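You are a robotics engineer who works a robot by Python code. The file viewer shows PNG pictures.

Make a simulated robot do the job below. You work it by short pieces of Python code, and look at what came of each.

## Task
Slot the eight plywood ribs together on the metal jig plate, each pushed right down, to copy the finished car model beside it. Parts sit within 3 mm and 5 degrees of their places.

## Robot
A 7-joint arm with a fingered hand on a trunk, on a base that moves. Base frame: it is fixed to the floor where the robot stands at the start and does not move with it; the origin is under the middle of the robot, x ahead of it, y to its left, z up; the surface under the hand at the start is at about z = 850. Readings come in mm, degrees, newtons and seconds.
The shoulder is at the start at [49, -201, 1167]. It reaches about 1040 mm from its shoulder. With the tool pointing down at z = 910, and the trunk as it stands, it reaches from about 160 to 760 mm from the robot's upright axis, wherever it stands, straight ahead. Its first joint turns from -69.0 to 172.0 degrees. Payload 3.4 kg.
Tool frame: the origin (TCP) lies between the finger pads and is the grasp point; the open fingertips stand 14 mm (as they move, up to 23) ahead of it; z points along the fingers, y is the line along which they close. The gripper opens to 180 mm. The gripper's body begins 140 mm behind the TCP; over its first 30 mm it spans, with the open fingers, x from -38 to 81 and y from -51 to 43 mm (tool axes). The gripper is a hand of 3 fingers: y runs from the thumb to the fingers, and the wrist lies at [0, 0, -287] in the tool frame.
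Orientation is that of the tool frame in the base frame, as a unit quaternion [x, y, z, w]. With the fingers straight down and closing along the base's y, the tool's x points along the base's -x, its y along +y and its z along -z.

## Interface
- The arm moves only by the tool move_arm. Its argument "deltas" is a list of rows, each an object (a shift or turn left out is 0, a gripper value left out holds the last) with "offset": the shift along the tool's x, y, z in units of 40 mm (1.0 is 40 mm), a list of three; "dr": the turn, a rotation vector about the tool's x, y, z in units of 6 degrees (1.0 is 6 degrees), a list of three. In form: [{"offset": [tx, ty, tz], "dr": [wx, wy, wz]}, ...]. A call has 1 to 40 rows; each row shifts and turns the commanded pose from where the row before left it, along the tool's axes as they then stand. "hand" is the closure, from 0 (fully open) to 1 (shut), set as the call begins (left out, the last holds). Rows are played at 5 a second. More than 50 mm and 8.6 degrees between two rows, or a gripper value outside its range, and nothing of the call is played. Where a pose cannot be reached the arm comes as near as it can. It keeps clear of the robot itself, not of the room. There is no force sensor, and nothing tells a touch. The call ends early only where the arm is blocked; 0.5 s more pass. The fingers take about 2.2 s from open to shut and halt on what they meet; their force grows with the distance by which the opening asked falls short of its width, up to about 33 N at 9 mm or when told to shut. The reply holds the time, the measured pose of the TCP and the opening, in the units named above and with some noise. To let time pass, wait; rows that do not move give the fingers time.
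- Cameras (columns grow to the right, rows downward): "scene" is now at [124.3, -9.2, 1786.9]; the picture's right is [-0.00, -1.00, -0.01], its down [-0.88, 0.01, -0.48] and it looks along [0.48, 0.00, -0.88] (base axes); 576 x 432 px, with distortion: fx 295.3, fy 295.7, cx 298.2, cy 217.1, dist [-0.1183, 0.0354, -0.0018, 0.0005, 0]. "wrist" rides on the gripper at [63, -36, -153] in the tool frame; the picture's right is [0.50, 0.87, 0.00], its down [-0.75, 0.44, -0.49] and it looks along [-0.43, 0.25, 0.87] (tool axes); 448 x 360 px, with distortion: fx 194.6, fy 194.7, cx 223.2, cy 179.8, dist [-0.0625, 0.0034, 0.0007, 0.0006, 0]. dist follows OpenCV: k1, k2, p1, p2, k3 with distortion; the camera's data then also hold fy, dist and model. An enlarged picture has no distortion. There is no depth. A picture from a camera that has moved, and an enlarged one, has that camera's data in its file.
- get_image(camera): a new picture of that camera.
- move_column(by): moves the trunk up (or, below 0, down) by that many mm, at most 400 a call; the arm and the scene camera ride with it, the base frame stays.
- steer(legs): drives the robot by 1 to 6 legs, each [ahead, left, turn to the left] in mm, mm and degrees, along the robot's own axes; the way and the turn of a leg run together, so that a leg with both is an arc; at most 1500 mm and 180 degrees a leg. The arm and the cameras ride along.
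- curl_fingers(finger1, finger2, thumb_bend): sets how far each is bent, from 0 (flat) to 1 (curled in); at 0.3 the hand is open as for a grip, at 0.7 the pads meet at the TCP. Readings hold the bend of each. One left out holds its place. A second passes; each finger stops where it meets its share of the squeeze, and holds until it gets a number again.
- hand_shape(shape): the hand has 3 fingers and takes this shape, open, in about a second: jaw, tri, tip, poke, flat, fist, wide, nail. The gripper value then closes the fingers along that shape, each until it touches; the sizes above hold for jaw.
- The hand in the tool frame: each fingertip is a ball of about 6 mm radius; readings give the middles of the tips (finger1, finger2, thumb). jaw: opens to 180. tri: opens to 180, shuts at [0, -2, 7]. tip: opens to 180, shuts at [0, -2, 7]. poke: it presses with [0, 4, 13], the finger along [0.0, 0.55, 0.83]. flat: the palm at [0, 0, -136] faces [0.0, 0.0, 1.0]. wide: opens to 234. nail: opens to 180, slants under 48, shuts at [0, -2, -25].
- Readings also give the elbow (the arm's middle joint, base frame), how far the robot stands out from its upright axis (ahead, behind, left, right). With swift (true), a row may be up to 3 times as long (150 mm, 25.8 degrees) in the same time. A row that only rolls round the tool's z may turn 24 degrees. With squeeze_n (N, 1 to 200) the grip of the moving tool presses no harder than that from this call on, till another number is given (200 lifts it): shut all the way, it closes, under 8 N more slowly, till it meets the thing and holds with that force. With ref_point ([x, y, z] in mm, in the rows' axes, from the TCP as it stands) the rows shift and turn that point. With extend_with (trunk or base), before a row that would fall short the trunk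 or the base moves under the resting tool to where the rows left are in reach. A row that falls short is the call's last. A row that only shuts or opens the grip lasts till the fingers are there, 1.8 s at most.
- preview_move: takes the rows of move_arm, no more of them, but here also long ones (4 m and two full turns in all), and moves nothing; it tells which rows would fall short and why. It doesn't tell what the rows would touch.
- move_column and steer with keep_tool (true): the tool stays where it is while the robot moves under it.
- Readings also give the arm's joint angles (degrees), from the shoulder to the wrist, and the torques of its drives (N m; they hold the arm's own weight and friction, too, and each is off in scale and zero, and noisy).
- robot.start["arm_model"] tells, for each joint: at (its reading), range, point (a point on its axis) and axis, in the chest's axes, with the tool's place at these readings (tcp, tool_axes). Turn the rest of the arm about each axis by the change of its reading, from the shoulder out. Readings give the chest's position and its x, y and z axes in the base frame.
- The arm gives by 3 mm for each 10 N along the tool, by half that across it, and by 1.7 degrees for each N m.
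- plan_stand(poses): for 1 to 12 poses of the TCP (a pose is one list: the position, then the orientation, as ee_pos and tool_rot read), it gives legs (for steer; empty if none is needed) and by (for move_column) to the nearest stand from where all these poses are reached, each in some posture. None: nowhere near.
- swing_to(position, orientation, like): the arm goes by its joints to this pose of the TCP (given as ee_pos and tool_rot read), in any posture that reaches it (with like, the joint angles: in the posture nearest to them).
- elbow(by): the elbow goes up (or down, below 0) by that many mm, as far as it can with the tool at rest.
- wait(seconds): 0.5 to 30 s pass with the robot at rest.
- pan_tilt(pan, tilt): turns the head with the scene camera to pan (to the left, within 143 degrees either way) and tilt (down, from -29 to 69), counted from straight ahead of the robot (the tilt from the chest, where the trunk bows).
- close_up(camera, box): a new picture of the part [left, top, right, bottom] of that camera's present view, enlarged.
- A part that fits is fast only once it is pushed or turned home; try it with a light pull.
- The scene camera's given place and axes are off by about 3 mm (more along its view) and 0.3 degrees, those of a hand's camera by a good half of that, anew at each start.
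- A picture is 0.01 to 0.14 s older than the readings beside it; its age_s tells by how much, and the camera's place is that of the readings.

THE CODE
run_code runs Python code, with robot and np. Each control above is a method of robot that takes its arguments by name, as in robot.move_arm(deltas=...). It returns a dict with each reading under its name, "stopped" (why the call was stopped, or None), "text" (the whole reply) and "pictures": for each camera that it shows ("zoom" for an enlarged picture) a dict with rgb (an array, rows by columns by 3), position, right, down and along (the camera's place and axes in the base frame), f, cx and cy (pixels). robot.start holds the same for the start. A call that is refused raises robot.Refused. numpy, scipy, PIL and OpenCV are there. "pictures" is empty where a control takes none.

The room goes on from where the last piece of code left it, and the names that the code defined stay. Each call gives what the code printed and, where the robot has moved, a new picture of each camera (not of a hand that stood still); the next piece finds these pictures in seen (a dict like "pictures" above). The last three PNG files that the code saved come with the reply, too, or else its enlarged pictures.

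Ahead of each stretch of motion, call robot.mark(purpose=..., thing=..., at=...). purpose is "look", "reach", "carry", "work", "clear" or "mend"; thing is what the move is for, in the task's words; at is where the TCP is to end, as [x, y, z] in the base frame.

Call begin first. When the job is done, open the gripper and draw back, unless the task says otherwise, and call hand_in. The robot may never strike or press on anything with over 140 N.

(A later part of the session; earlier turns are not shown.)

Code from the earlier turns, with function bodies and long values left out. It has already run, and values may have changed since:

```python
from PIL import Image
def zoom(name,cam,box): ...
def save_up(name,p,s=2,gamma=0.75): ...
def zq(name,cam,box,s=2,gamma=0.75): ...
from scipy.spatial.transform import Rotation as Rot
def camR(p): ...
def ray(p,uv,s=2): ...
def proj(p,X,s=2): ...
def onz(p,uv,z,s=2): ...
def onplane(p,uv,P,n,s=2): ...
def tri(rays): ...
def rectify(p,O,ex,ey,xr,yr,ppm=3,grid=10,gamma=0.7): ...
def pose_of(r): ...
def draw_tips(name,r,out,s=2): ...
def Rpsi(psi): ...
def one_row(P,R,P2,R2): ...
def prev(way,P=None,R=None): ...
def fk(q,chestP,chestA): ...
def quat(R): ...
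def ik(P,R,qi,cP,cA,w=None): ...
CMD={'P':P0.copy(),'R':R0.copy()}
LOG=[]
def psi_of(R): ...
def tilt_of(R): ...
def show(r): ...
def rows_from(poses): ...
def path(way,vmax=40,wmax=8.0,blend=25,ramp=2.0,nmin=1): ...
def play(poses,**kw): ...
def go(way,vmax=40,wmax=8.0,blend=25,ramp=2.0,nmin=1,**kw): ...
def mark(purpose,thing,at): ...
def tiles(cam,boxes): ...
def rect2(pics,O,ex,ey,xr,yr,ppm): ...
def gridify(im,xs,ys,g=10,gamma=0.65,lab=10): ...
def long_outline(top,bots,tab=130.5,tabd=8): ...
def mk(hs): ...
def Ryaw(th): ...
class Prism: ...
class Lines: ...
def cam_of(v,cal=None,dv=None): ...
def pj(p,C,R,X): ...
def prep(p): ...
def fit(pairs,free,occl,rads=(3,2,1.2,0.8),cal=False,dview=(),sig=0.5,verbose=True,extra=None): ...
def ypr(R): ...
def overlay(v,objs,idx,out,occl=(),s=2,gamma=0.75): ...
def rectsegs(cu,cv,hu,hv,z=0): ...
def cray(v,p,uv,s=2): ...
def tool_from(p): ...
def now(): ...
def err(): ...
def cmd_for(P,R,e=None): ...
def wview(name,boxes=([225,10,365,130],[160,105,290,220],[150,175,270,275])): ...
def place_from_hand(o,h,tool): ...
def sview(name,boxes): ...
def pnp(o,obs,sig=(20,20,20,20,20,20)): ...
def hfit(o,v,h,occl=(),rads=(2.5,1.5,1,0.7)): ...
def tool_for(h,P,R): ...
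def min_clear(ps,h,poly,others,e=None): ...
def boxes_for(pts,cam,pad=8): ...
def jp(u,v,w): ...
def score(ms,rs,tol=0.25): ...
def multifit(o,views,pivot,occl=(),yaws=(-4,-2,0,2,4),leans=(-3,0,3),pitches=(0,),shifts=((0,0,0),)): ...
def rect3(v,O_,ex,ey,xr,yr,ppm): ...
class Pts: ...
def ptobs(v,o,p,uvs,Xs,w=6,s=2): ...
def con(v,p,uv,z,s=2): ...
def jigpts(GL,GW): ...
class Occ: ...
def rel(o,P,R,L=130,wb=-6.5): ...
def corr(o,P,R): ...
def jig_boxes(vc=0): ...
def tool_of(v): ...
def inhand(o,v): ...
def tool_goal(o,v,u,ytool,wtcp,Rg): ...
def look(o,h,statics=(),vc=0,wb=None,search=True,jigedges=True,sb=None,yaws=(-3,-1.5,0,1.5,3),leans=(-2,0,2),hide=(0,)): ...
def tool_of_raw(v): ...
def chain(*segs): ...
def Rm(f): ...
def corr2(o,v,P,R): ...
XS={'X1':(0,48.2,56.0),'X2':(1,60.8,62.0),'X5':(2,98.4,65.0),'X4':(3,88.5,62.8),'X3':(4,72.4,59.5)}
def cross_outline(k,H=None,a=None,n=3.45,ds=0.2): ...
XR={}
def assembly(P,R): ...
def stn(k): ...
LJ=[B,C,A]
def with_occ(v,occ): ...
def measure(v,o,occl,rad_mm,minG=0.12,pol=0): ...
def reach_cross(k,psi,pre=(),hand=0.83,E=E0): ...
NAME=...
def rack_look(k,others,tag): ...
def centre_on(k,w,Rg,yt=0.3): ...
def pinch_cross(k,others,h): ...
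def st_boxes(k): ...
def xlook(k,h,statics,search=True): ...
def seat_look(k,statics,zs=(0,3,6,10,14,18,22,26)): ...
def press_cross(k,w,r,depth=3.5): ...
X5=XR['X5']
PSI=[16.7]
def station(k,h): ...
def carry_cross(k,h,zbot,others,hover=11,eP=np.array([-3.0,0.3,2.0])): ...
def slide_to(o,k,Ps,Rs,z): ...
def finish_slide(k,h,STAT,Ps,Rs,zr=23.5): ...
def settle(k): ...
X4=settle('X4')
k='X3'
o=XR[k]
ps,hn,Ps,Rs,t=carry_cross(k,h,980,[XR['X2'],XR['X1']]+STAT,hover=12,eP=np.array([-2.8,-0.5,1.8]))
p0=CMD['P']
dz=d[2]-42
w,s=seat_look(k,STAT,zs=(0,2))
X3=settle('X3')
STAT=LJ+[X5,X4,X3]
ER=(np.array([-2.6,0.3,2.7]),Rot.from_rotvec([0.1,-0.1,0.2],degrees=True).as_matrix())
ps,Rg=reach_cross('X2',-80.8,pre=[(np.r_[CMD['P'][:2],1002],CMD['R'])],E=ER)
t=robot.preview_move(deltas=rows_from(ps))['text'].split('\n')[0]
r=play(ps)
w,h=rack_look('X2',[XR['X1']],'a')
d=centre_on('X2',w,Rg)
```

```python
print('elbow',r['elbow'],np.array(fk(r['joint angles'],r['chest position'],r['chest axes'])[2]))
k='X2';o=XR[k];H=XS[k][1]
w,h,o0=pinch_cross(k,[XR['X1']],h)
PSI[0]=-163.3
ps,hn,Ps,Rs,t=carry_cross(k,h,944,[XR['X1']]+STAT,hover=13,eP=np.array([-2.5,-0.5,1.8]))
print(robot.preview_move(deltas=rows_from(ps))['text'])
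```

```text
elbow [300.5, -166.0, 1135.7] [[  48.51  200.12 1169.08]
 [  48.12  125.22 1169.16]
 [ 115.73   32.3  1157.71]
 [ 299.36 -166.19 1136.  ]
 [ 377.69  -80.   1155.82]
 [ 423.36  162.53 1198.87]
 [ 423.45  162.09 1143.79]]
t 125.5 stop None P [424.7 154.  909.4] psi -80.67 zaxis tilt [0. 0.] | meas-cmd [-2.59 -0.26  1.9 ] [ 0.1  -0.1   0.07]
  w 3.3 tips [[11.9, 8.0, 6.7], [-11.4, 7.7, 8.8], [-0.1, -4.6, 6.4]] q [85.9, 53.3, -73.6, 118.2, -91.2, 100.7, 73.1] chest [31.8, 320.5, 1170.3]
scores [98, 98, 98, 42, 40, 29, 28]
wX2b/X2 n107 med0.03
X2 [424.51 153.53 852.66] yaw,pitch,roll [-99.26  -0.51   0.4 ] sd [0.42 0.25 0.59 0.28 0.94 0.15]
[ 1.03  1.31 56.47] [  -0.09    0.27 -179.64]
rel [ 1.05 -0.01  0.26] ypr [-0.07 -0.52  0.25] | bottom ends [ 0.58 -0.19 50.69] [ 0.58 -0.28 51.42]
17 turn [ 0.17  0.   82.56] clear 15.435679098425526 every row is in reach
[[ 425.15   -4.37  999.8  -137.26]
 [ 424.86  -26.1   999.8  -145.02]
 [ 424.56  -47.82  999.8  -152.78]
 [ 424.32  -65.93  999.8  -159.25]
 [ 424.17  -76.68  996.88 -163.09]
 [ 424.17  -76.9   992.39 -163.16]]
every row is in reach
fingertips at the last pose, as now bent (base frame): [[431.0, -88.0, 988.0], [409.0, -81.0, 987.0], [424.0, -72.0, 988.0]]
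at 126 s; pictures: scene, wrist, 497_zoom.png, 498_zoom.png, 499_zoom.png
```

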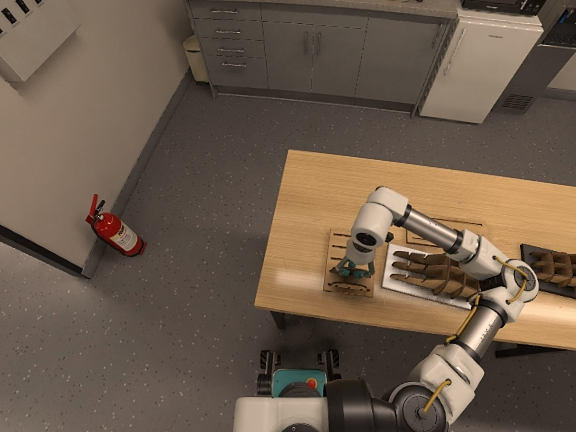

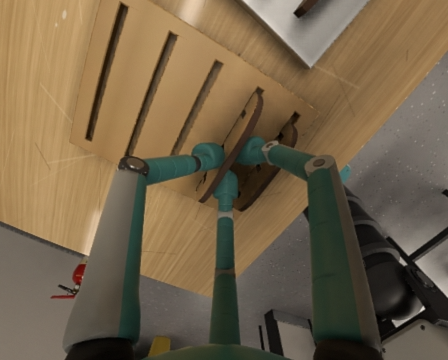

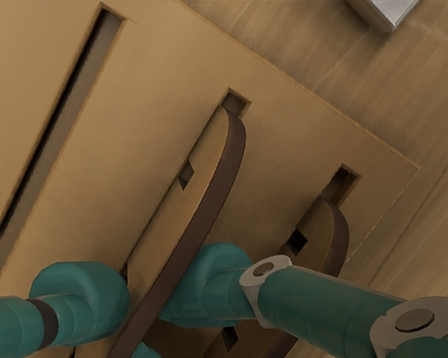

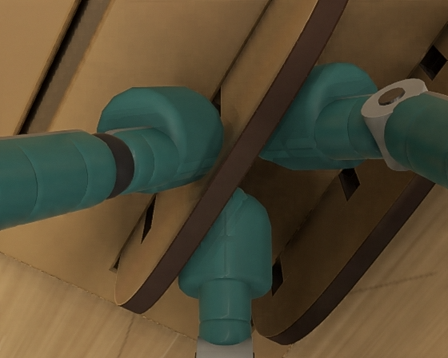

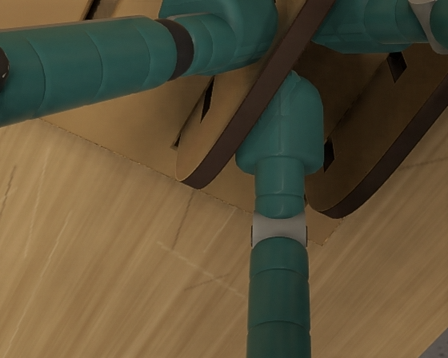

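```python
mark('carry','cross rib '+NAME[k],Ps+[0,0,H+19])
r=play(ps);print('elbow',r['elbow'])
hn=(np.array([hn[0][0],0.8,hn[0][2]]),hn[1])
h,w,s=xlook(k,hn,STAT);rel(o,Ps,Rs,L=40,wb=0)
overlay(s,[o]+STAT,[0],'o2.png',[o]+STAT);overlay(w,[o]+STAT,[0,2],'o1.png',[o]+STAT,s=1.5)
```

```text
t 129.5 stop None P [422.2 -77.9 995.5] psi -163.20 zaxis tilt [ 0.23 -0.03] | meas-cmd [-1.97 -1.    3.11] [-0.04 -0.24  0.04]
  w 2.9 tips [[11.9, 6.5, 7.5], [-11.4, 7.7, 8.8], [0.1, -6.7, 6.9]] q [94.2, 81.4, -70.5, 108.0, -85.0, 107.4, -46.3] chest [30.8, 316.3, 1170.6]
elbow [130.7, -250.7, 1181.3]
scores [142, 142, 142, 142, 142, 142, 142, 141]
w40/X2 n153 med0.04
X2 [425.05 -76.59 938.44] yaw,pitch,roll [-15.8   -1.93  -0.64] sd [0.27 0.11 0.52 0.14 0.68 0.1 ]
w40/X2 n152 med0.07; s40/X2 n123 med0.07; w40/B n200 med0.11; s40/B n350 med0.10; w40/C n195 med0.10; s40/C n308 med0.11; w40/A n235 med0.06; s40/A n258 med0.11; w40/X5 n100 med0.17; s40/X5 n129 med0.18; w40/X4 n67 med0.28; s40/X4 n109 med0.10; w40/X3 n29 med0.33; s40/X3 n107 med0.14
X2 [424.35 -78.39 939.33] yaw,pitch,roll [-15.71  -1.62  -0.94] sd [0.16 0.08 0.29 0.11 0.43 0.08]
w40 [ 0.92  0.9   0.16 -0.1   0.18  0.03]
s40 [ 0.26  0.35 -0.12 -0.01  0.   -0.03]
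in hand [ 2.1   1.05 56.01] [ -0.95   1.32 179.31]
rel [ 1.82 -0.88 75.4 ] ypr [ 1.03 -1.64 -0.94] | bottom ends [ 1.84 -1.6  74.26] [ 1.8  -0.16 76.54]
at 129 s; pictures: scene, wrist, o2.png, o1.png
```

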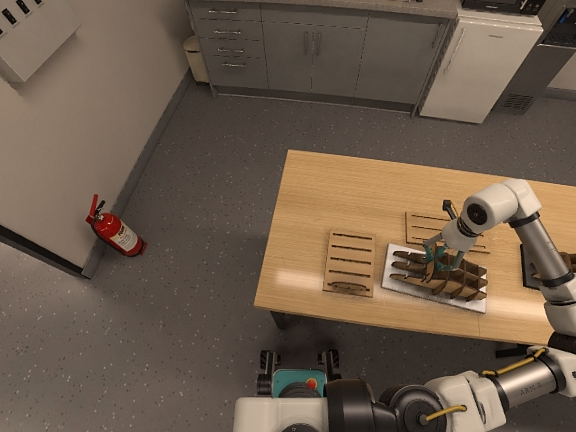

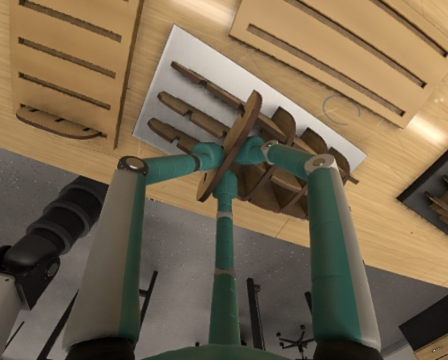

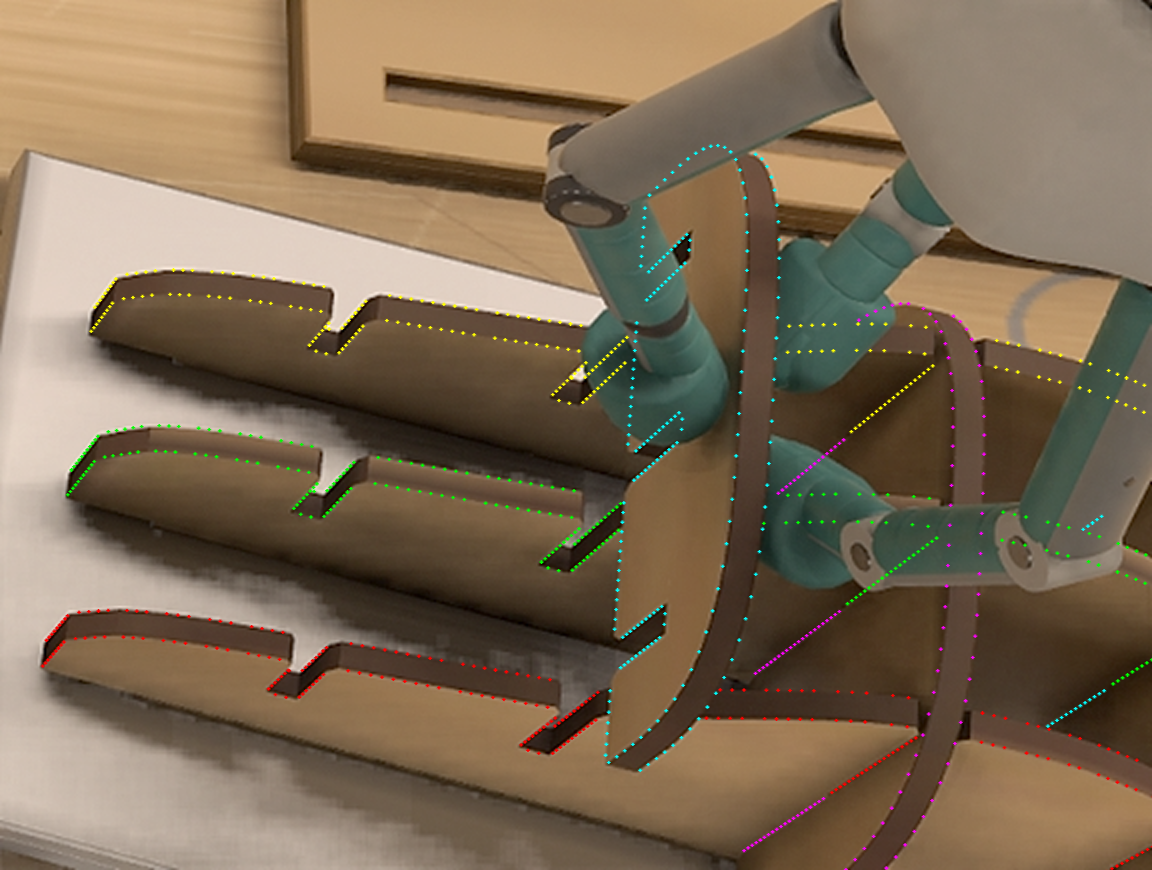

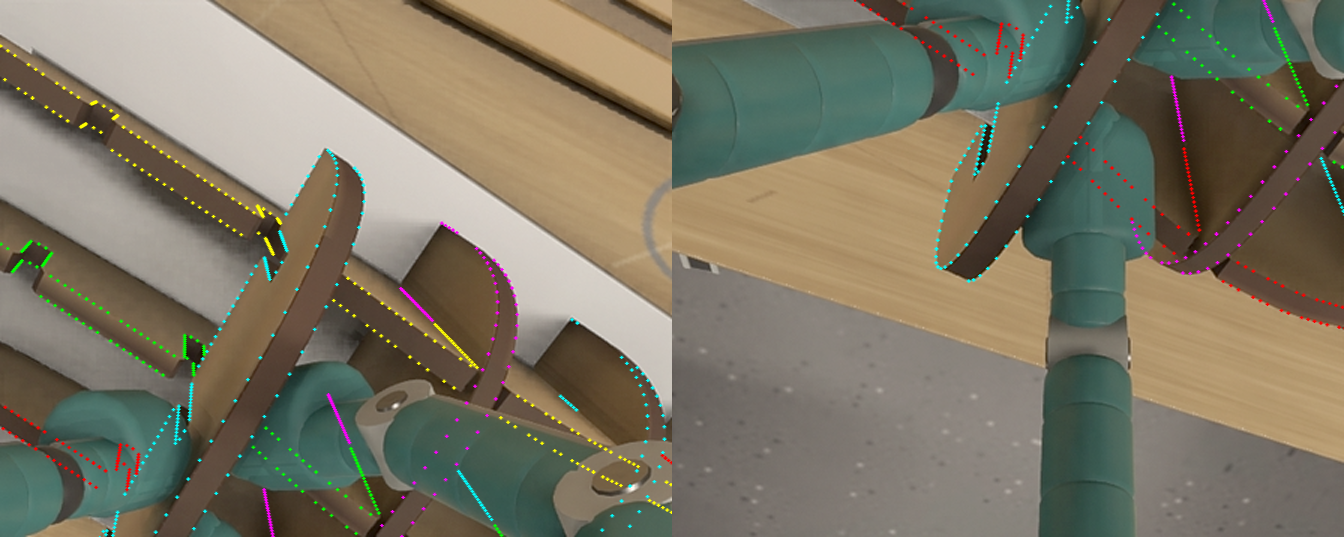

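```python
r=play(path([corr2(o,w,Ps+[0,0,H+6],Rs)],vmax=4,wmax=1.2,nmin=3))
h,w,s=xlook(k,h,STAT,search=False);d,a,e=rel(o,Ps,Rs,L=40,wb=0)
Image.fromarray(s['pics'][0]['rgb']).save('o1.png')
```

```text
t 130.7 stop None P [422.1 -77.4 987.4] psi -162.28 zaxis tilt [-0.99  1.08] | meas-cmd [-1.87 -0.57  3.55] [-0.29 -0.33  0.13]
  w 2.9 tips [[11.9, 6.5, 7.5], [-11.4, 7.7, 8.8], [0.1, -6.7, 6.9]] q [93.1, 81.5, -71.0, 107.0, -84.2, 106.5, -46.2] chest [30.8, 316.3, 1170.6]
w41/X2 n150 med0.07; s41/X2 n128 med0.09; w41/B n200 med0.13; s41/B n345 med0.10; w41/C n193 med0.12; s41/C n295 med0.12; w41/A n264 med0.06; s41/A n253 med0.11; w41/X5 n102 med0.16; s41/X5 n135 med0.17; w41/X4 n58 med0.24; s41/X4 n113 med0.11; w41/X3 n38 med0.17; s41/X3 n105 med0.17
X2 [423.06 -77.21 930.6 ] yaw,pitch,roll [-16.82  -0.02  -0.01] sd [0.15 0.07 0.27 0.11 0.42 0.07]
w41 [-0.25  1.04  0.21 -0.1   0.07  0.13]
s41 [ 0.24  0.34 -0.14 -0.01  0.   -0.03]
in hand [ 2.06  1.04 56.18] [ -0.94   1.21 179.36]
rel [ 0.25 -0.12 66.68] ypr [-0.08 -0.04 -0.01] | bottom ends [ 0.25 -0.07 66.65] [ 0.25 -0.17 66.7 ]
at 131 s; pictures: scene, wrist, o1.png
```

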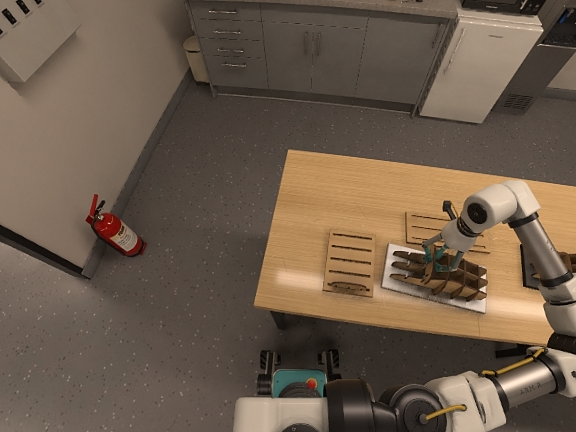

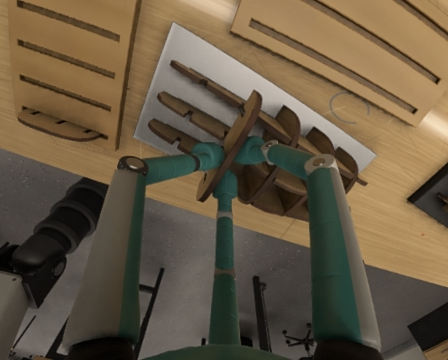

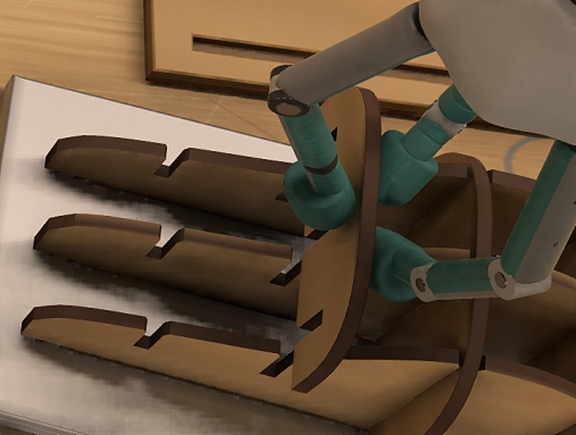

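```python
p0=CMD['P'];dz=d[2]-36
r=play([(p0-[0,0,z],CMD['R']) for z in (1.5,4,6.5,9,11.5,14,17,21,25,dz-1.5,dz)])
h,w,s=xlook(k,h,STAT,search=False);d,a,e=rel(o,Ps,Rs,L=40,wb=0)
overlay(s,[o]+STAT,[0],'o2.png',[o]+STAT)
```

```text
t 133.4 stop None P [422.  -75.4 956.7] psi -162.28 zaxis tilt [-0.88  1.06] | meas-cmd [-1.97  1.43  3.53] [-0.3  -0.44  0.13]
  w 2.9 tips [[11.9, 6.5, 7.5], [-11.4, 7.7, 8.8], [0.1, -6.7, 6.9]] q [90.0, 82.6, -72.3, 108.3, -85.7, 102.3, -46.4] chest [30.9, 316.3, 1170.6]
w42/X2 n117 med0.09; s42/X2 n114 med0.12; w42/B n180 med0.14; s42/B n324 med0.10; w42/C n192 med0.13; s42/C n296 med0.14; w42/A n248 med0.07; s42/A n242 med0.12; w42/X5 n101 med0.17; s42/X5 n111 med0.21; w42/X4 n52 med0.25; s42/X4 n113 med0.09; w42/X3 n35 med0.10; s42/X3 n106 med0.17
X2 [422.76 -76.45 899.43] yaw,pitch,roll [-16.85   0.1   -0.06] sd [0.18 0.08 0.3  0.12 0.46 0.08]
w42 [ 1.18 -0.04 -0.5  -0.04  0.16  0.09]
s42 [ 0.12  0.27 -0.14 -0.01  0.   -0.02]
in hand [ 1.96  1.14 56.19] [ -0.94   1.03 179.26]
rel [-0.25  0.53 35.51] ypr [-0.11  0.08 -0.05] | bottom ends [-0.25  0.6  35.56] [-0.25  0.45 35.45]
at 133 s; pictures: scene, wrist, o2.png
```

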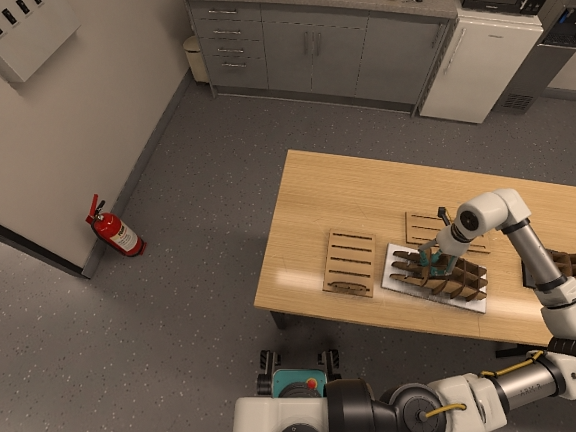

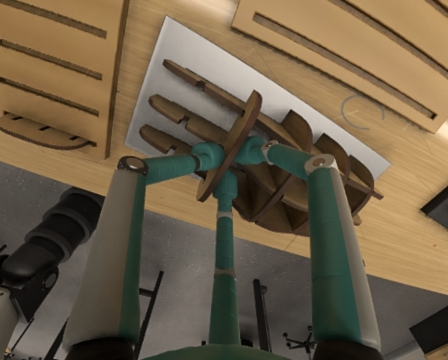

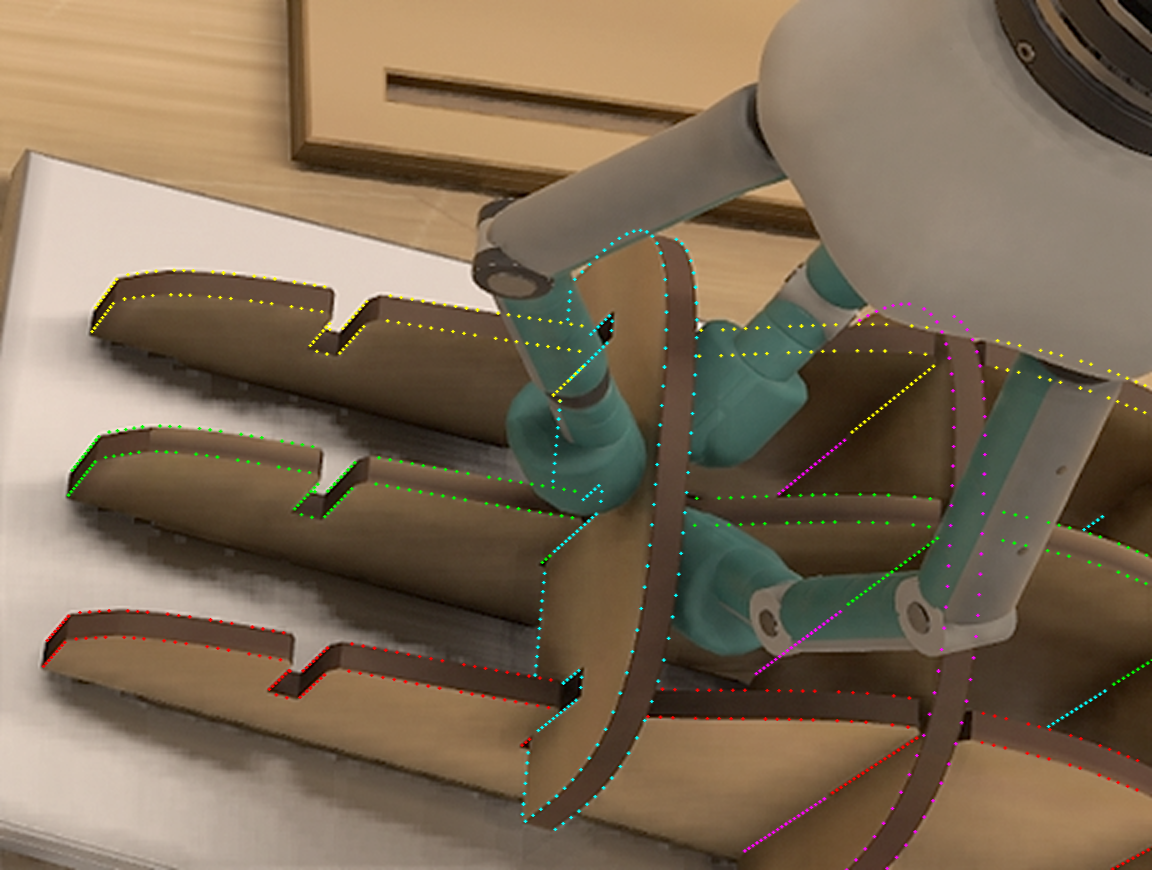

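```python
h,w,s,d=finish_slide(k,h,STAT,Ps,Rs,zr=22.5)
assert abs(d[2]-22.5)<2.5
mark('clear','cross rib '+NAME[k],CMD['P']+[0,0,3])
r=play([(CMD['P']+[0,0,z],CMD['R']) for z in (0.5,2,3.5)],hand=0.83)
w,s=seat_look(k,STAT)
overlay(s,[o]+STAT,[0],'o2.png',[o]+STAT)
```

```text
t 134.6 stop None P [423.8 -77.7 943.1] psi -162.39 zaxis tilt [-1.01  0.97] | meas-cmd [-0.2  -0.55  2.93] [-0.4  -0.31  0.25]
  w 2.9 tips [[11.9, 6.5, 7.5], [-11.5, 8.8, 6.5], [0.1, -6.7, 6.9]] q [88.7, 83.0, -72.9, 108.5, -86.4, 100.6, -46.7] chest [30.8, 316.3, 1170.6]
w43/X2 n119 med0.07; s43/X2 n88 med0.13; w43/B n173 med0.23; s43/B n334 med0.26; w43/C n200 med0.15; s43/C n303 med0.14; w43/A n240 med0.11; s43/A n233 med0.19; w43/X5 n106 med0.18; s43/X5 n96 med0.24; w43/X4 n45 med0.23; s43/X4 n114 med0.15; w43/X3 n35 med0.14; s43/X3 n105 med0.17
X2 [422.76 -77.08 886.69] yaw,pitch,roll [-16.79   1.04   0.27] sd [0.18 0.09 0.31 0.12 0.49 0.08]
w43 [ 0.25 -0.68 -1.23 -0.08  0.08  0.12]
s43 [ 0.08  0.56 -0.31  0.01  0.   -0.01]
in hand [ 1.14  0.93 56.64] [ -0.97   0.07 179.54]
rel [-0.07 -0.08 22.76] ypr [-0.04  1.02  0.27] | bottom ends [-0.06 -0.05 23.48] [-0.07 -0.11 22.05]
t 135.7 stop None P [422.6 -77.2 946.6] psi -162.39 zaxis tilt [-1.01  0.97] | meas-cmd [-1.4  -0.05  2.93] [-0.4  -0.31  0.25]
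  w 32.7 tips [[21.0, 11.6, 6.5], [-20.2, 12.0, 7.2], [-0.4, -21.1, 6.0]] q [88.9, 83.0, -72.7, 108.4, -86.3, 101.0, -46.8] chest [30.8, 316.3, 1170.6]
[(178, np.float64(-0.7)), (178, np.float64(-0.1)), (162, np.float64(1.4)), (97, np.float64(7.8)), (74, np.float64(15.7)), (66, np.float64(14.6)), (58, np.float64(23.4)), (56, np.float64(26.3))]
rel [-0.09 -0.13 -0.67] ypr [-0.23  0.41 -0.15] | bottom ends [-0.08  0.03 -0.39] [-0.09 -0.29 -0.95]
at 136 s; pictures: scene, wrist, o2.png
```

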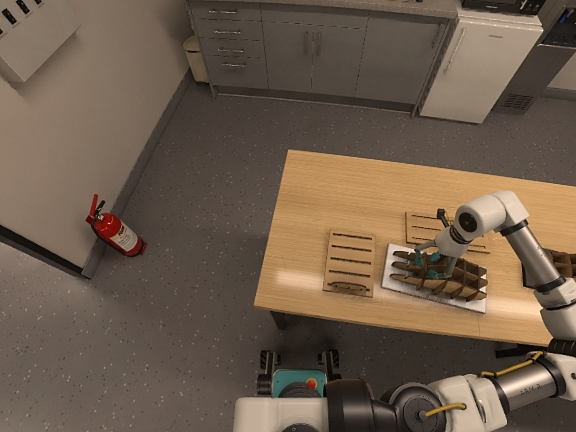

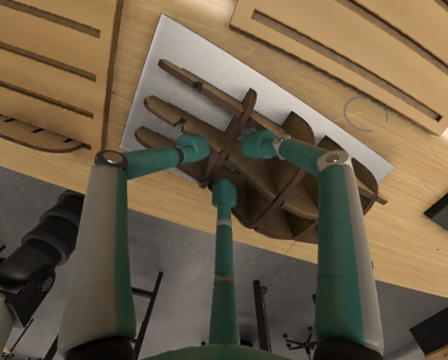

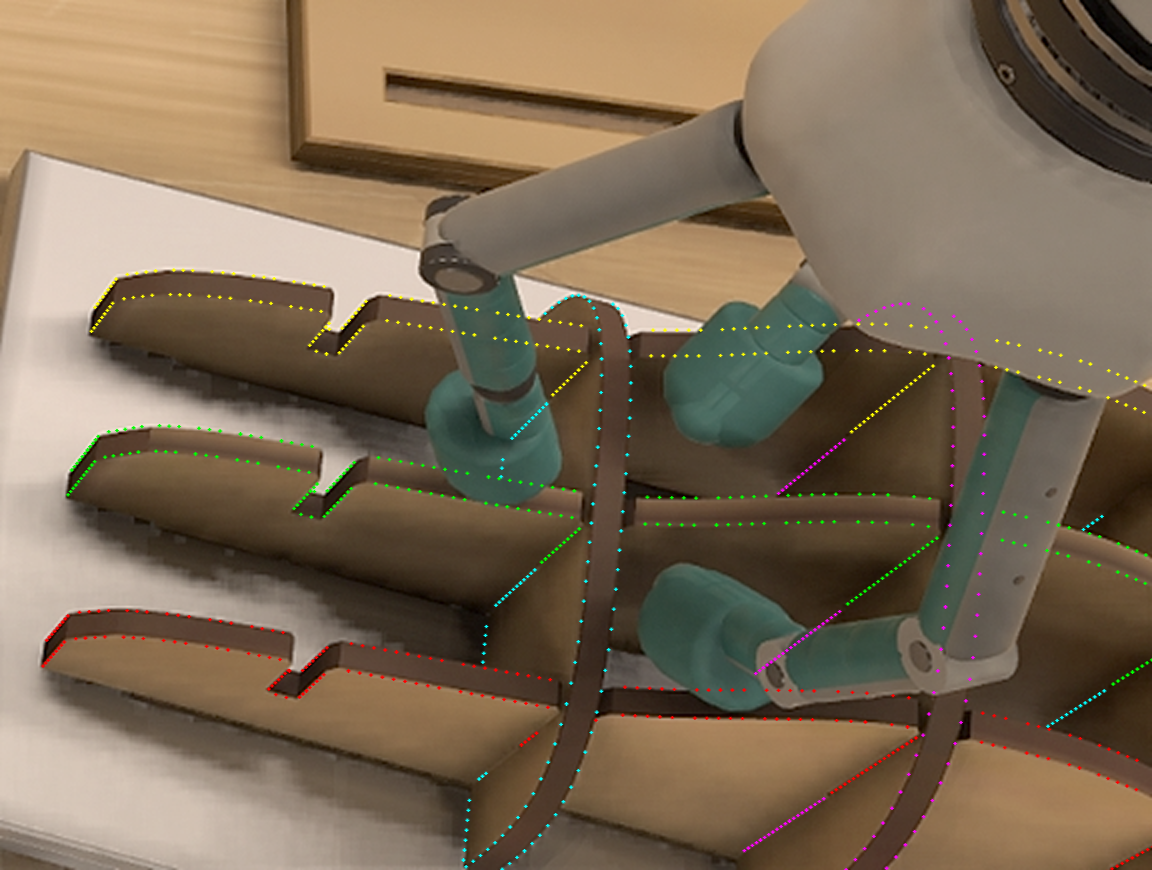

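```python
r=press_cross(k,w,r,depth=1.0)
w,s=seat_look(k,STAT,zs=(0,2))
X2=settle('X2');STAT=LJ+[X5,X4,X3,X2]
ER=(np.array([-2.0,-0.2,2.6]),Rot.from_rotvec([0.0,-0.1,0.1],degrees=True).as_matrix())
ZT=[955]
ps,Rg=reach_cross('X1',-80.8,pre=[(np.r_[CMD['P'][:2],975],CMD['R'])],E=ER)
t=robot.preview_move(deltas=rows_from(ps))['text'].split('\n')[0];print(len(ps),t);print(np.array([np.r_[p,psi_of(R)] for p,R in ps[:9]]))
assert t.startswith('every')
r=play(ps);print('elbow',r['elbow'])
w,h=rack_look('X1',[],'a');d=centre_on('X1',w,Rg)
overlay(w,[XR['X1']],[0,2],'o1.png',[XR['X1']],s=1.5)
```

```text
lateral [  0.15 -12.15   0.14] gap 9.560400989344316 cmd dz -10.219833077183534 thumb at u,v [-87.92   0.25]
t 137.3 stop None P [427.  -65.9 939.9] psi -162.39 zaxis tilt [-0.91  0.84] | meas-cmd [-0.85 -0.28  6.45] [-0.53 -0.41  0.25]
  w 31.1 tips [[19.6, 11.1, 6.8], [-19.7, 11.1, 6.8], [-0.4, -21.1, 6.0]] q [93.2, 81.7, -78.3, 108.9, -86.3, 99.5, -45.1] chest [30.4, 316.8, 1170.2]
torques [7.3, 1.88, 9.95, 1.29, 0.69, -0.02, -0.31]
[(138, np.float64(-0.4)), (137, np.float64(-0.1))]
rel [ 0.15 -0.18 -0.38] ypr [-0.23  0.26 -0.34] | bottom ends [ 0.15 -0.03 -0.2 ] [ 0.15 -0.34 -0.55]
20 every row is in reach
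[[ 427.85  -65.62  940.83 -162.15]
 [ 427.8   -65.4   962.98 -162.07]
 [ 424.11  -47.95  973.45 -155.83]
 [ 419.74  -27.29  971.64 -148.45]
 [ 415.37   -6.62  969.82 -141.07]
 [ 411.     14.05  968.01 -133.68]
 [ 406.62   34.71  966.2  -126.3 ]
 [ 402.25   55.38  964.39 -118.92]
 [ 397.88   76.05  962.57 -111.54]]
t 141.7 stop None P [379.9 160.5 898.4] psi -80.99 zaxis tilt [0.25 0.06] | meas-cmd [-2.18 -1.47  2.88] [ 0.06 -0.35  0.29]
  w 30.5 tips [[19.6, 11.1, 6.8], [-19.7, 11.1, 6.8], [-0.4, -21.1, 6.0]] q [91.4, 55.9, -82.3, 126.5, -89.6, 95.0, 79.3] chest [32.0, 318.5, 1170.3]
elbow [284.0, -180.4, 1155.3]
wX1a/X1 n94 med0.06
wX1a [ 0.32  0.55  0.14 -0.04  0.03 -0.  ]
[-1.01  0.11 44.27] [  0.28  -0.08 179.64]
off [-0.95 -0.47 -0.93]
at 142 s; pictures: scene, wrist, o1.png
```

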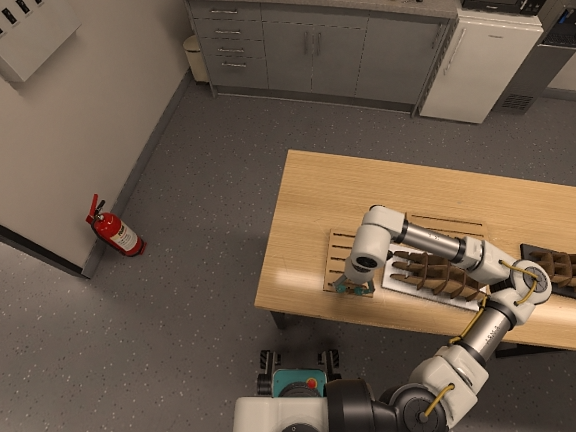

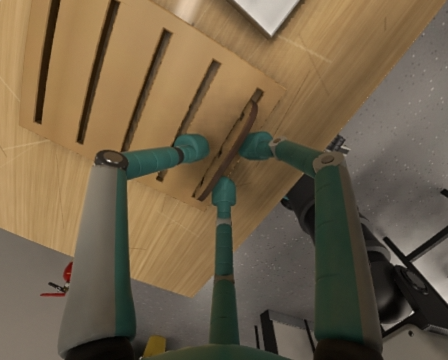

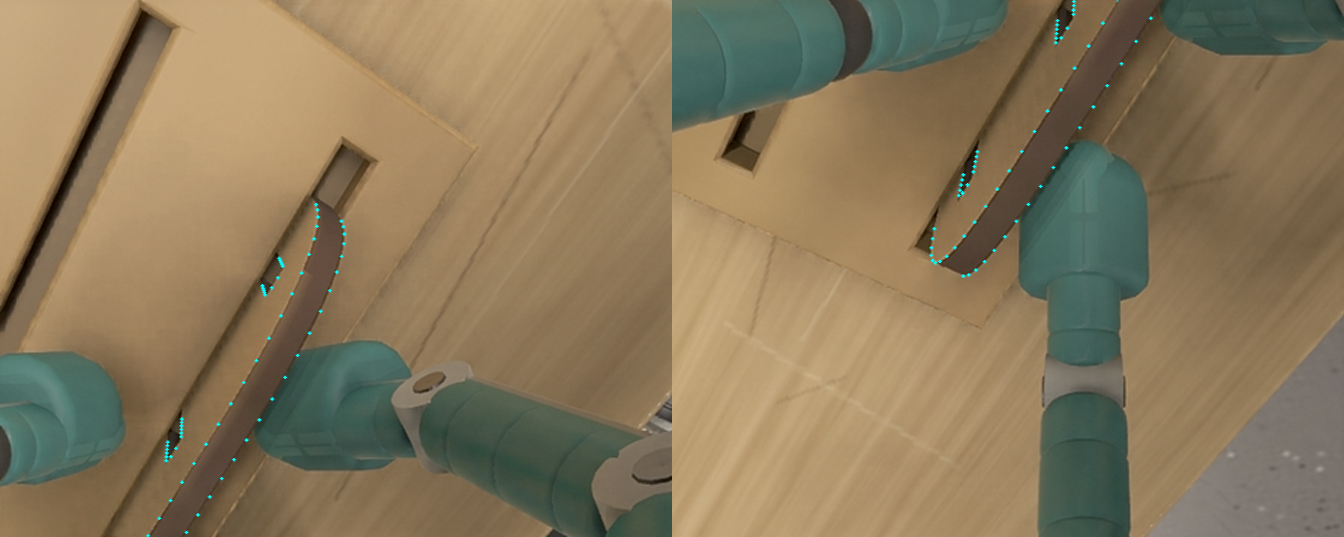

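```python
k='X1';o=XR[k];H=XS[k][1]
w,h,o0=pinch_cross(k,[],h)
assert LOG[-1] is not None
ps,hn,Ps,Rs,t=carry_cross(k,h,930,STAT,hover=12,eP=np.array([-1.8,-0.6,3.0]))
assert t.startswith('every') and abs(ypr(h[1])[0])<3
mark('carry','cross rib '+NAME[k],Ps+[0,0,H+17])
r=play(ps);print('elbow',r['elbow'])
hn=(np.array([hn[0][0],0.8,hn[0][2]]),hn[1])
h,w,s=xlook(k,hn,STAT);rel(o,Ps,Rs,L=40,wb=0)
overlay(s,[o]+STAT,[0],'o2.png',[o]+STAT);overlay(w,[o]+STAT,[0,2],'o1.png',[o]+STAT,s=1.5)
```

```text
t 143.1 stop None P [380.  160.6 898.4] psi -80.99 zaxis tilt [0.25 0.06] | meas-cmd [-2.08 -1.37  2.88] [ 0.06 -0.35  0.29]
  w 2.9 tips [[12.2, 7.8, 7.0], [-11.8, 7.6, 6.6], [-0.4, -5.6, 6.8]] q [91.4, 55.9, -82.3, 126.6, -89.6, 95.0, 79.3] chest [32.0, 318.5, 1170.3]
scores [72, 72, 72, 72, 39, 37, 34]
wX1b/X1 n75 med0.04
X1 [381.21 161.03 853.29] yaw,pitch,roll [-99.04  -0.18   3.87] sd [0.61 0.42 1.03 0.48 1.33 0.29]
[-0.85 -0.39 43.69] [   0.08    0.1  -176.53]
rel [0.55 1.23 0.37] ypr [ 0.17 -0.2   3.91] | bottom ends [ 0.42 -1.49 38.34] [ 0.42 -1.25 38.62]
17 turn [ 0.08 -0.07 82.64] clear 16.59458790702085 every row is in reach
[[ 422.42   27.87  973.2  -138.59]
 [ 427.63   10.56  973.2  -146.07]
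 [ 432.84   -6.75  973.2  -153.54]
 [ 437.18  -21.18  973.2  -159.77]
 [ 439.66  -29.44  969.17 -163.33]
 [ 439.67  -29.46  964.81 -163.34]]
t 147.1 stop None P [438.7 -30.2 967.6] psi -163.56 zaxis tilt [ 0.23 -0.03] | meas-cmd [-0.97 -0.74  2.79] [-0.04 -0.24  0.22]
  w 3.0 tips [[11.6, 7.4, 7.1], [-11.4, 6.8, 9.1], [0.1, -6.2, 6.6]] q [93.5, 76.1, -73.8, 110.0, -86.1, 103.6, -39.6] chest [32.6, 317.4, 1168.9]
elbow [168.3, -245.0, 1172.4]
scores [111, 110, 110, 110, 110, 110, 110, 110]
w46/X1 n117 med0.04
X1 [438.51 -26.92 923.24] yaw,pitch,roll [-16.41  -1.52   2.72] sd [0.3  0.17 0.67 0.2  0.8  0.15]
w46/X1 n117 med0.04; s46/X1 n118 med0.06; w46/B n117 med0.23; s46/B n312 med0.13; w46/C n160 med0.12; s46/C n276 med0.12; w46/A n193 med0.07; s46/A n227 med0.13; w46/X5 n104 med0.20; s46/X5 n157 med0.18; w46/X4 n36 med0.27; s46/X4 n114 med0.09; w46/X3 n34 med0.12; s46/X3 n106 med0.17; w46/X2 n74 med0.22; s46/X2 n85 med0.18
X1 [438.9  -28.77 923.91] yaw,pitch,roll [-16.47  -1.49   2.51] sd [0.12 0.08 0.27 0.14 0.42 0.08]
w46 [ 1.51  0.03 -0.31 -0.07  0.08  0.16]
s46 [ 0.    0.2  -0.29 -0.01  0.01 -0.03]
in hand [-0.25 -1.12 43.75] [  -0.04    1.17 -177.29]
rel [ 1.46  0.83 59.99] ypr [ 0.28 -1.51  2.51] | bottom ends [ 1.48  0.64 58.94] [ 1.45  1.02 61.04]
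at 147 s; pictures: scene, wrist, o2.png, o1.png
```

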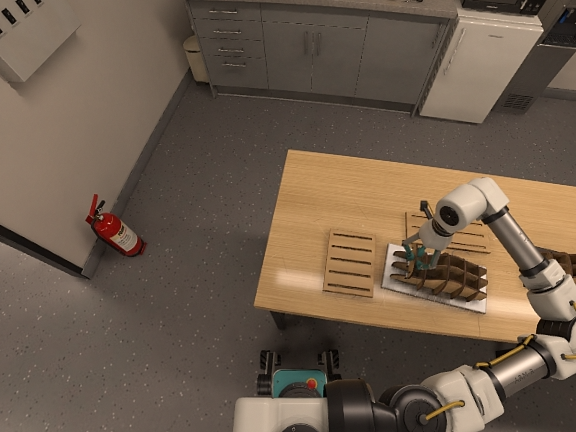

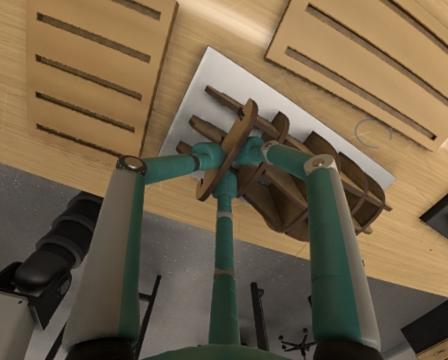

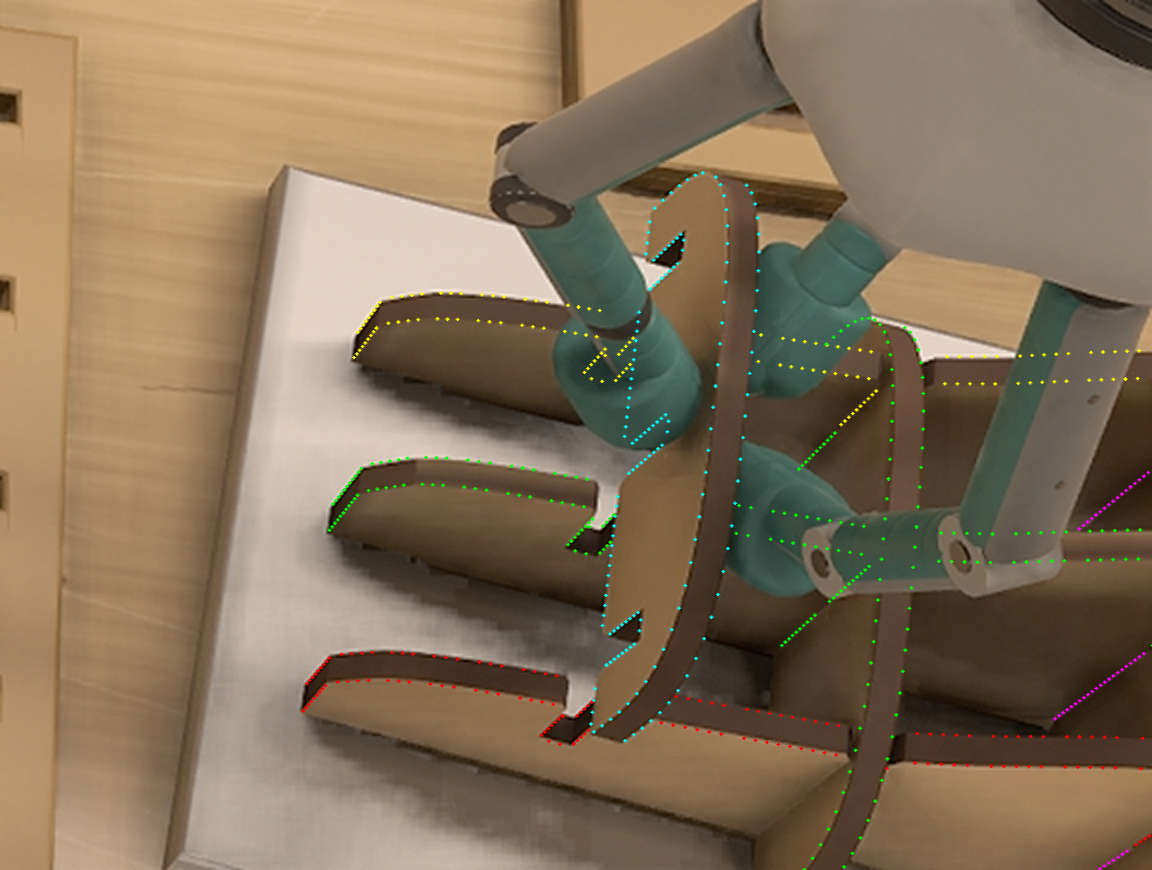

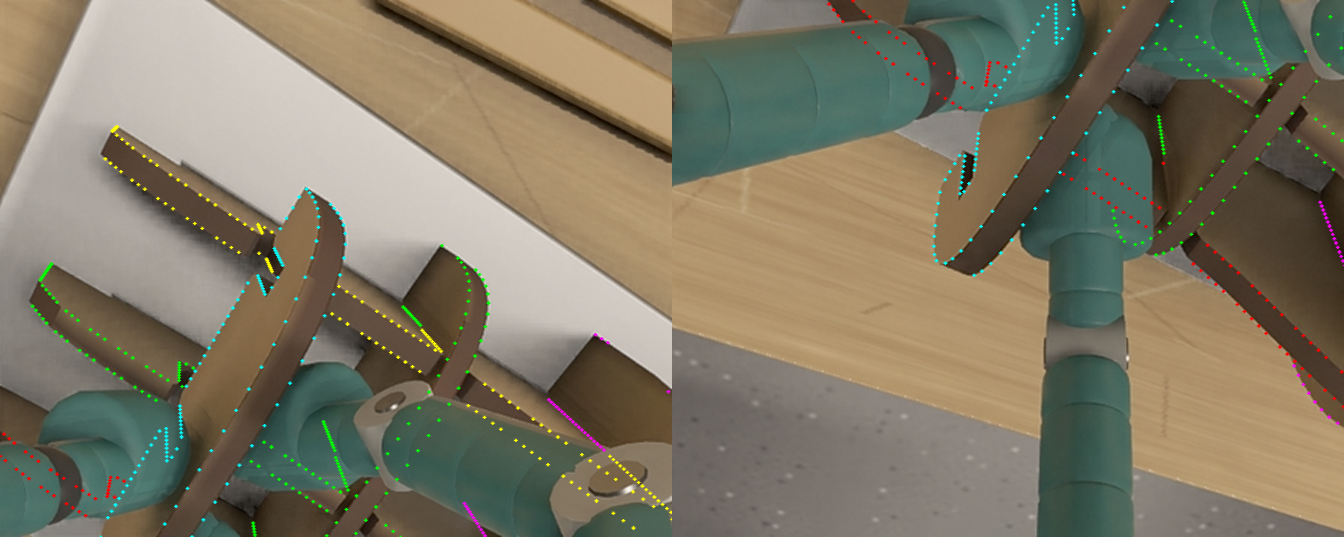

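```python
r=play(path([corr2(o,w,Ps+[0,0,H+5],Rs)],vmax=4,wmax=1.2,nmin=3))
h,w,s=xlook(k,h,STAT,search=False);d,a,e=rel(o,Ps,Rs,L=40,wb=0)
Image.fromarray(s['pics'][0]['rgb']).save('o1.png')
```

```text
t 148.4 stop None P [437.6 -28.7 960.9] psi -162.98 zaxis tilt [-1.91 -1.91] | meas-cmd [-2.06 -0.38  2.89] [ 0.05 -0.28 -0.05]
  w 3.0 tips [[11.6, 7.4, 7.1], [-11.4, 6.8, 9.1], [0.1, -6.2, 6.6]] q [93.2, 74.2, -74.5, 109.2, -86.9, 105.5, -38.0] chest [32.7, 317.4, 1168.9]
w47/X1 n117 med0.04; s47/X1 n119 med0.06; w47/B n106 med0.24; s47/B n310 med0.13; w47/C n155 med0.12; s47/C n274 med0.12; w47/A n194 med0.10; s47/A n223 med0.12; w47/X5 n93 med0.20; s47/X5 n157 med0.16; w47/X4 n36 med0.19; s47/X4 n114 med0.09; w47/X3 n36 med0.10; s47/X3 n107 med0.15; w47/X2 n75 med0.19; s47/X2 n90 med0.18
X1 [436.61 -28.73 917.07] yaw,pitch,roll [-17.04   0.02   0.29] sd [0.12 0.08 0.28 0.14 0.44 0.08]
w47 [ 0.88 -0.37 -0.66 -0.04  0.04  0.05]
s47 [-0.06  0.19 -0.39 -0.01  0.01 -0.03]
in hand [-0.22 -1.13 43.67] [  -0.06    1.22 -177.27]
rel [-0.74  0.21 53.14] ypr [-0.3   0.    0.29] | bottom ends [-0.74  0.42 53.14] [-0.74  0.01 53.14]
at 148 s; pictures: scene, wrist, o1.png
```

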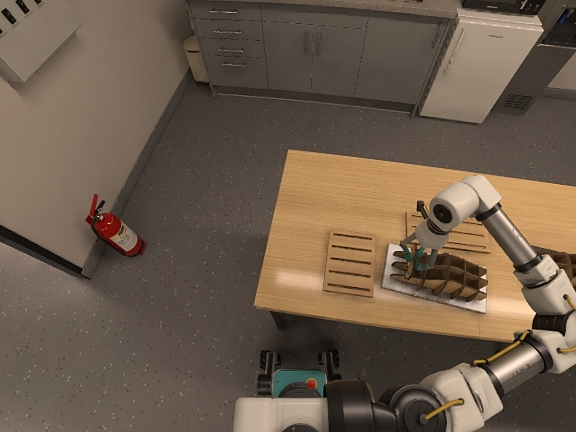

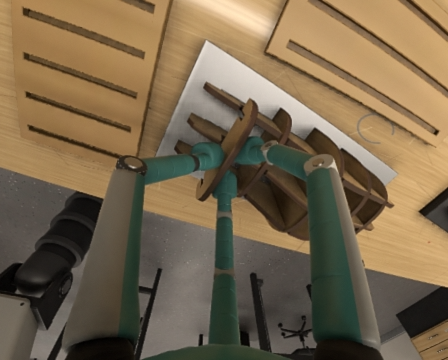

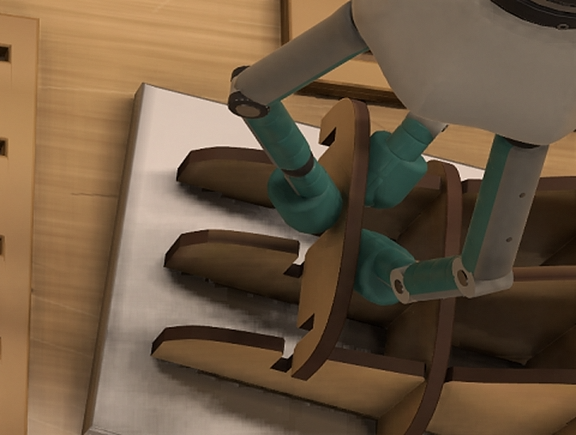

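```python
p0=CMD['P']+0.5*Rs[:,0];dz=d[2]-29
r=play([(p0-[0,0,z],CMD['R']) for z in (1,3.5,6,8.5,11,14,17,20,dz-1.2,dz)])
h,w,s=xlook(k,h,STAT,search=False);d,a,e=rel(o,Ps,Rs,L=40,wb=0)
overlay(s,[o]+STAT,[0],'o2.png',[o]+STAT)
```

```text
t 151.1 stop None P [439.3 -27.9 937.3] psi -162.98 zaxis tilt [-1.89 -1.8 ] | meas-cmd [-0.84  0.57  3.43] [ 0.17 -0.29 -0.05]
  w 3.0 tips [[11.6, 7.4, 7.1], [-11.4, 6.8, 9.1], [0.1, -6.2, 6.6]] q [90.8, 74.6, -75.4, 109.8, -88.5, 102.7, -38.2] chest [32.7, 317.4, 1168.9]
w48/X1 n106 med0.06; s48/X1 n104 med0.09; w48/B n84 med0.27; s48/B n300 med0.15; w48/C n161 med0.12; s48/C n271 med0.13; w48/A n147 med0.06; s48/A n232 med0.15; w48/X5 n89 med0.11; s48/X5 n156 med0.16; w48/X4 n38 med0.13; s48/X4 n114 med0.11; w48/X3 n10 med0.05; s48/X3 n106 med0.19; w48/X2 n81 med0.26; s48/X2 n74 med0.20
X1 [437.75 -27.97 893.27] yaw,pitch,roll [-17.11   0.37   0.44] sd [0.14 0.09 0.31 0.15 0.49 0.08]
w48 [-0.17 -0.11  0.49 -0.05 -0.01  0.15]
s48 [-0.01  0.34 -0.35  0.    0.01 -0.03]
in hand [-0.41 -1.23 43.81] [  -0.04    0.9  -177.18]
rel [ 0.14  1.27 29.34] ypr [-0.36  0.35  0.45] | bottom ends [ 0.14  1.52 29.59] [ 0.13  1.01 29.1 ]
at 151 s; pictures: scene, wrist, o2.png
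```

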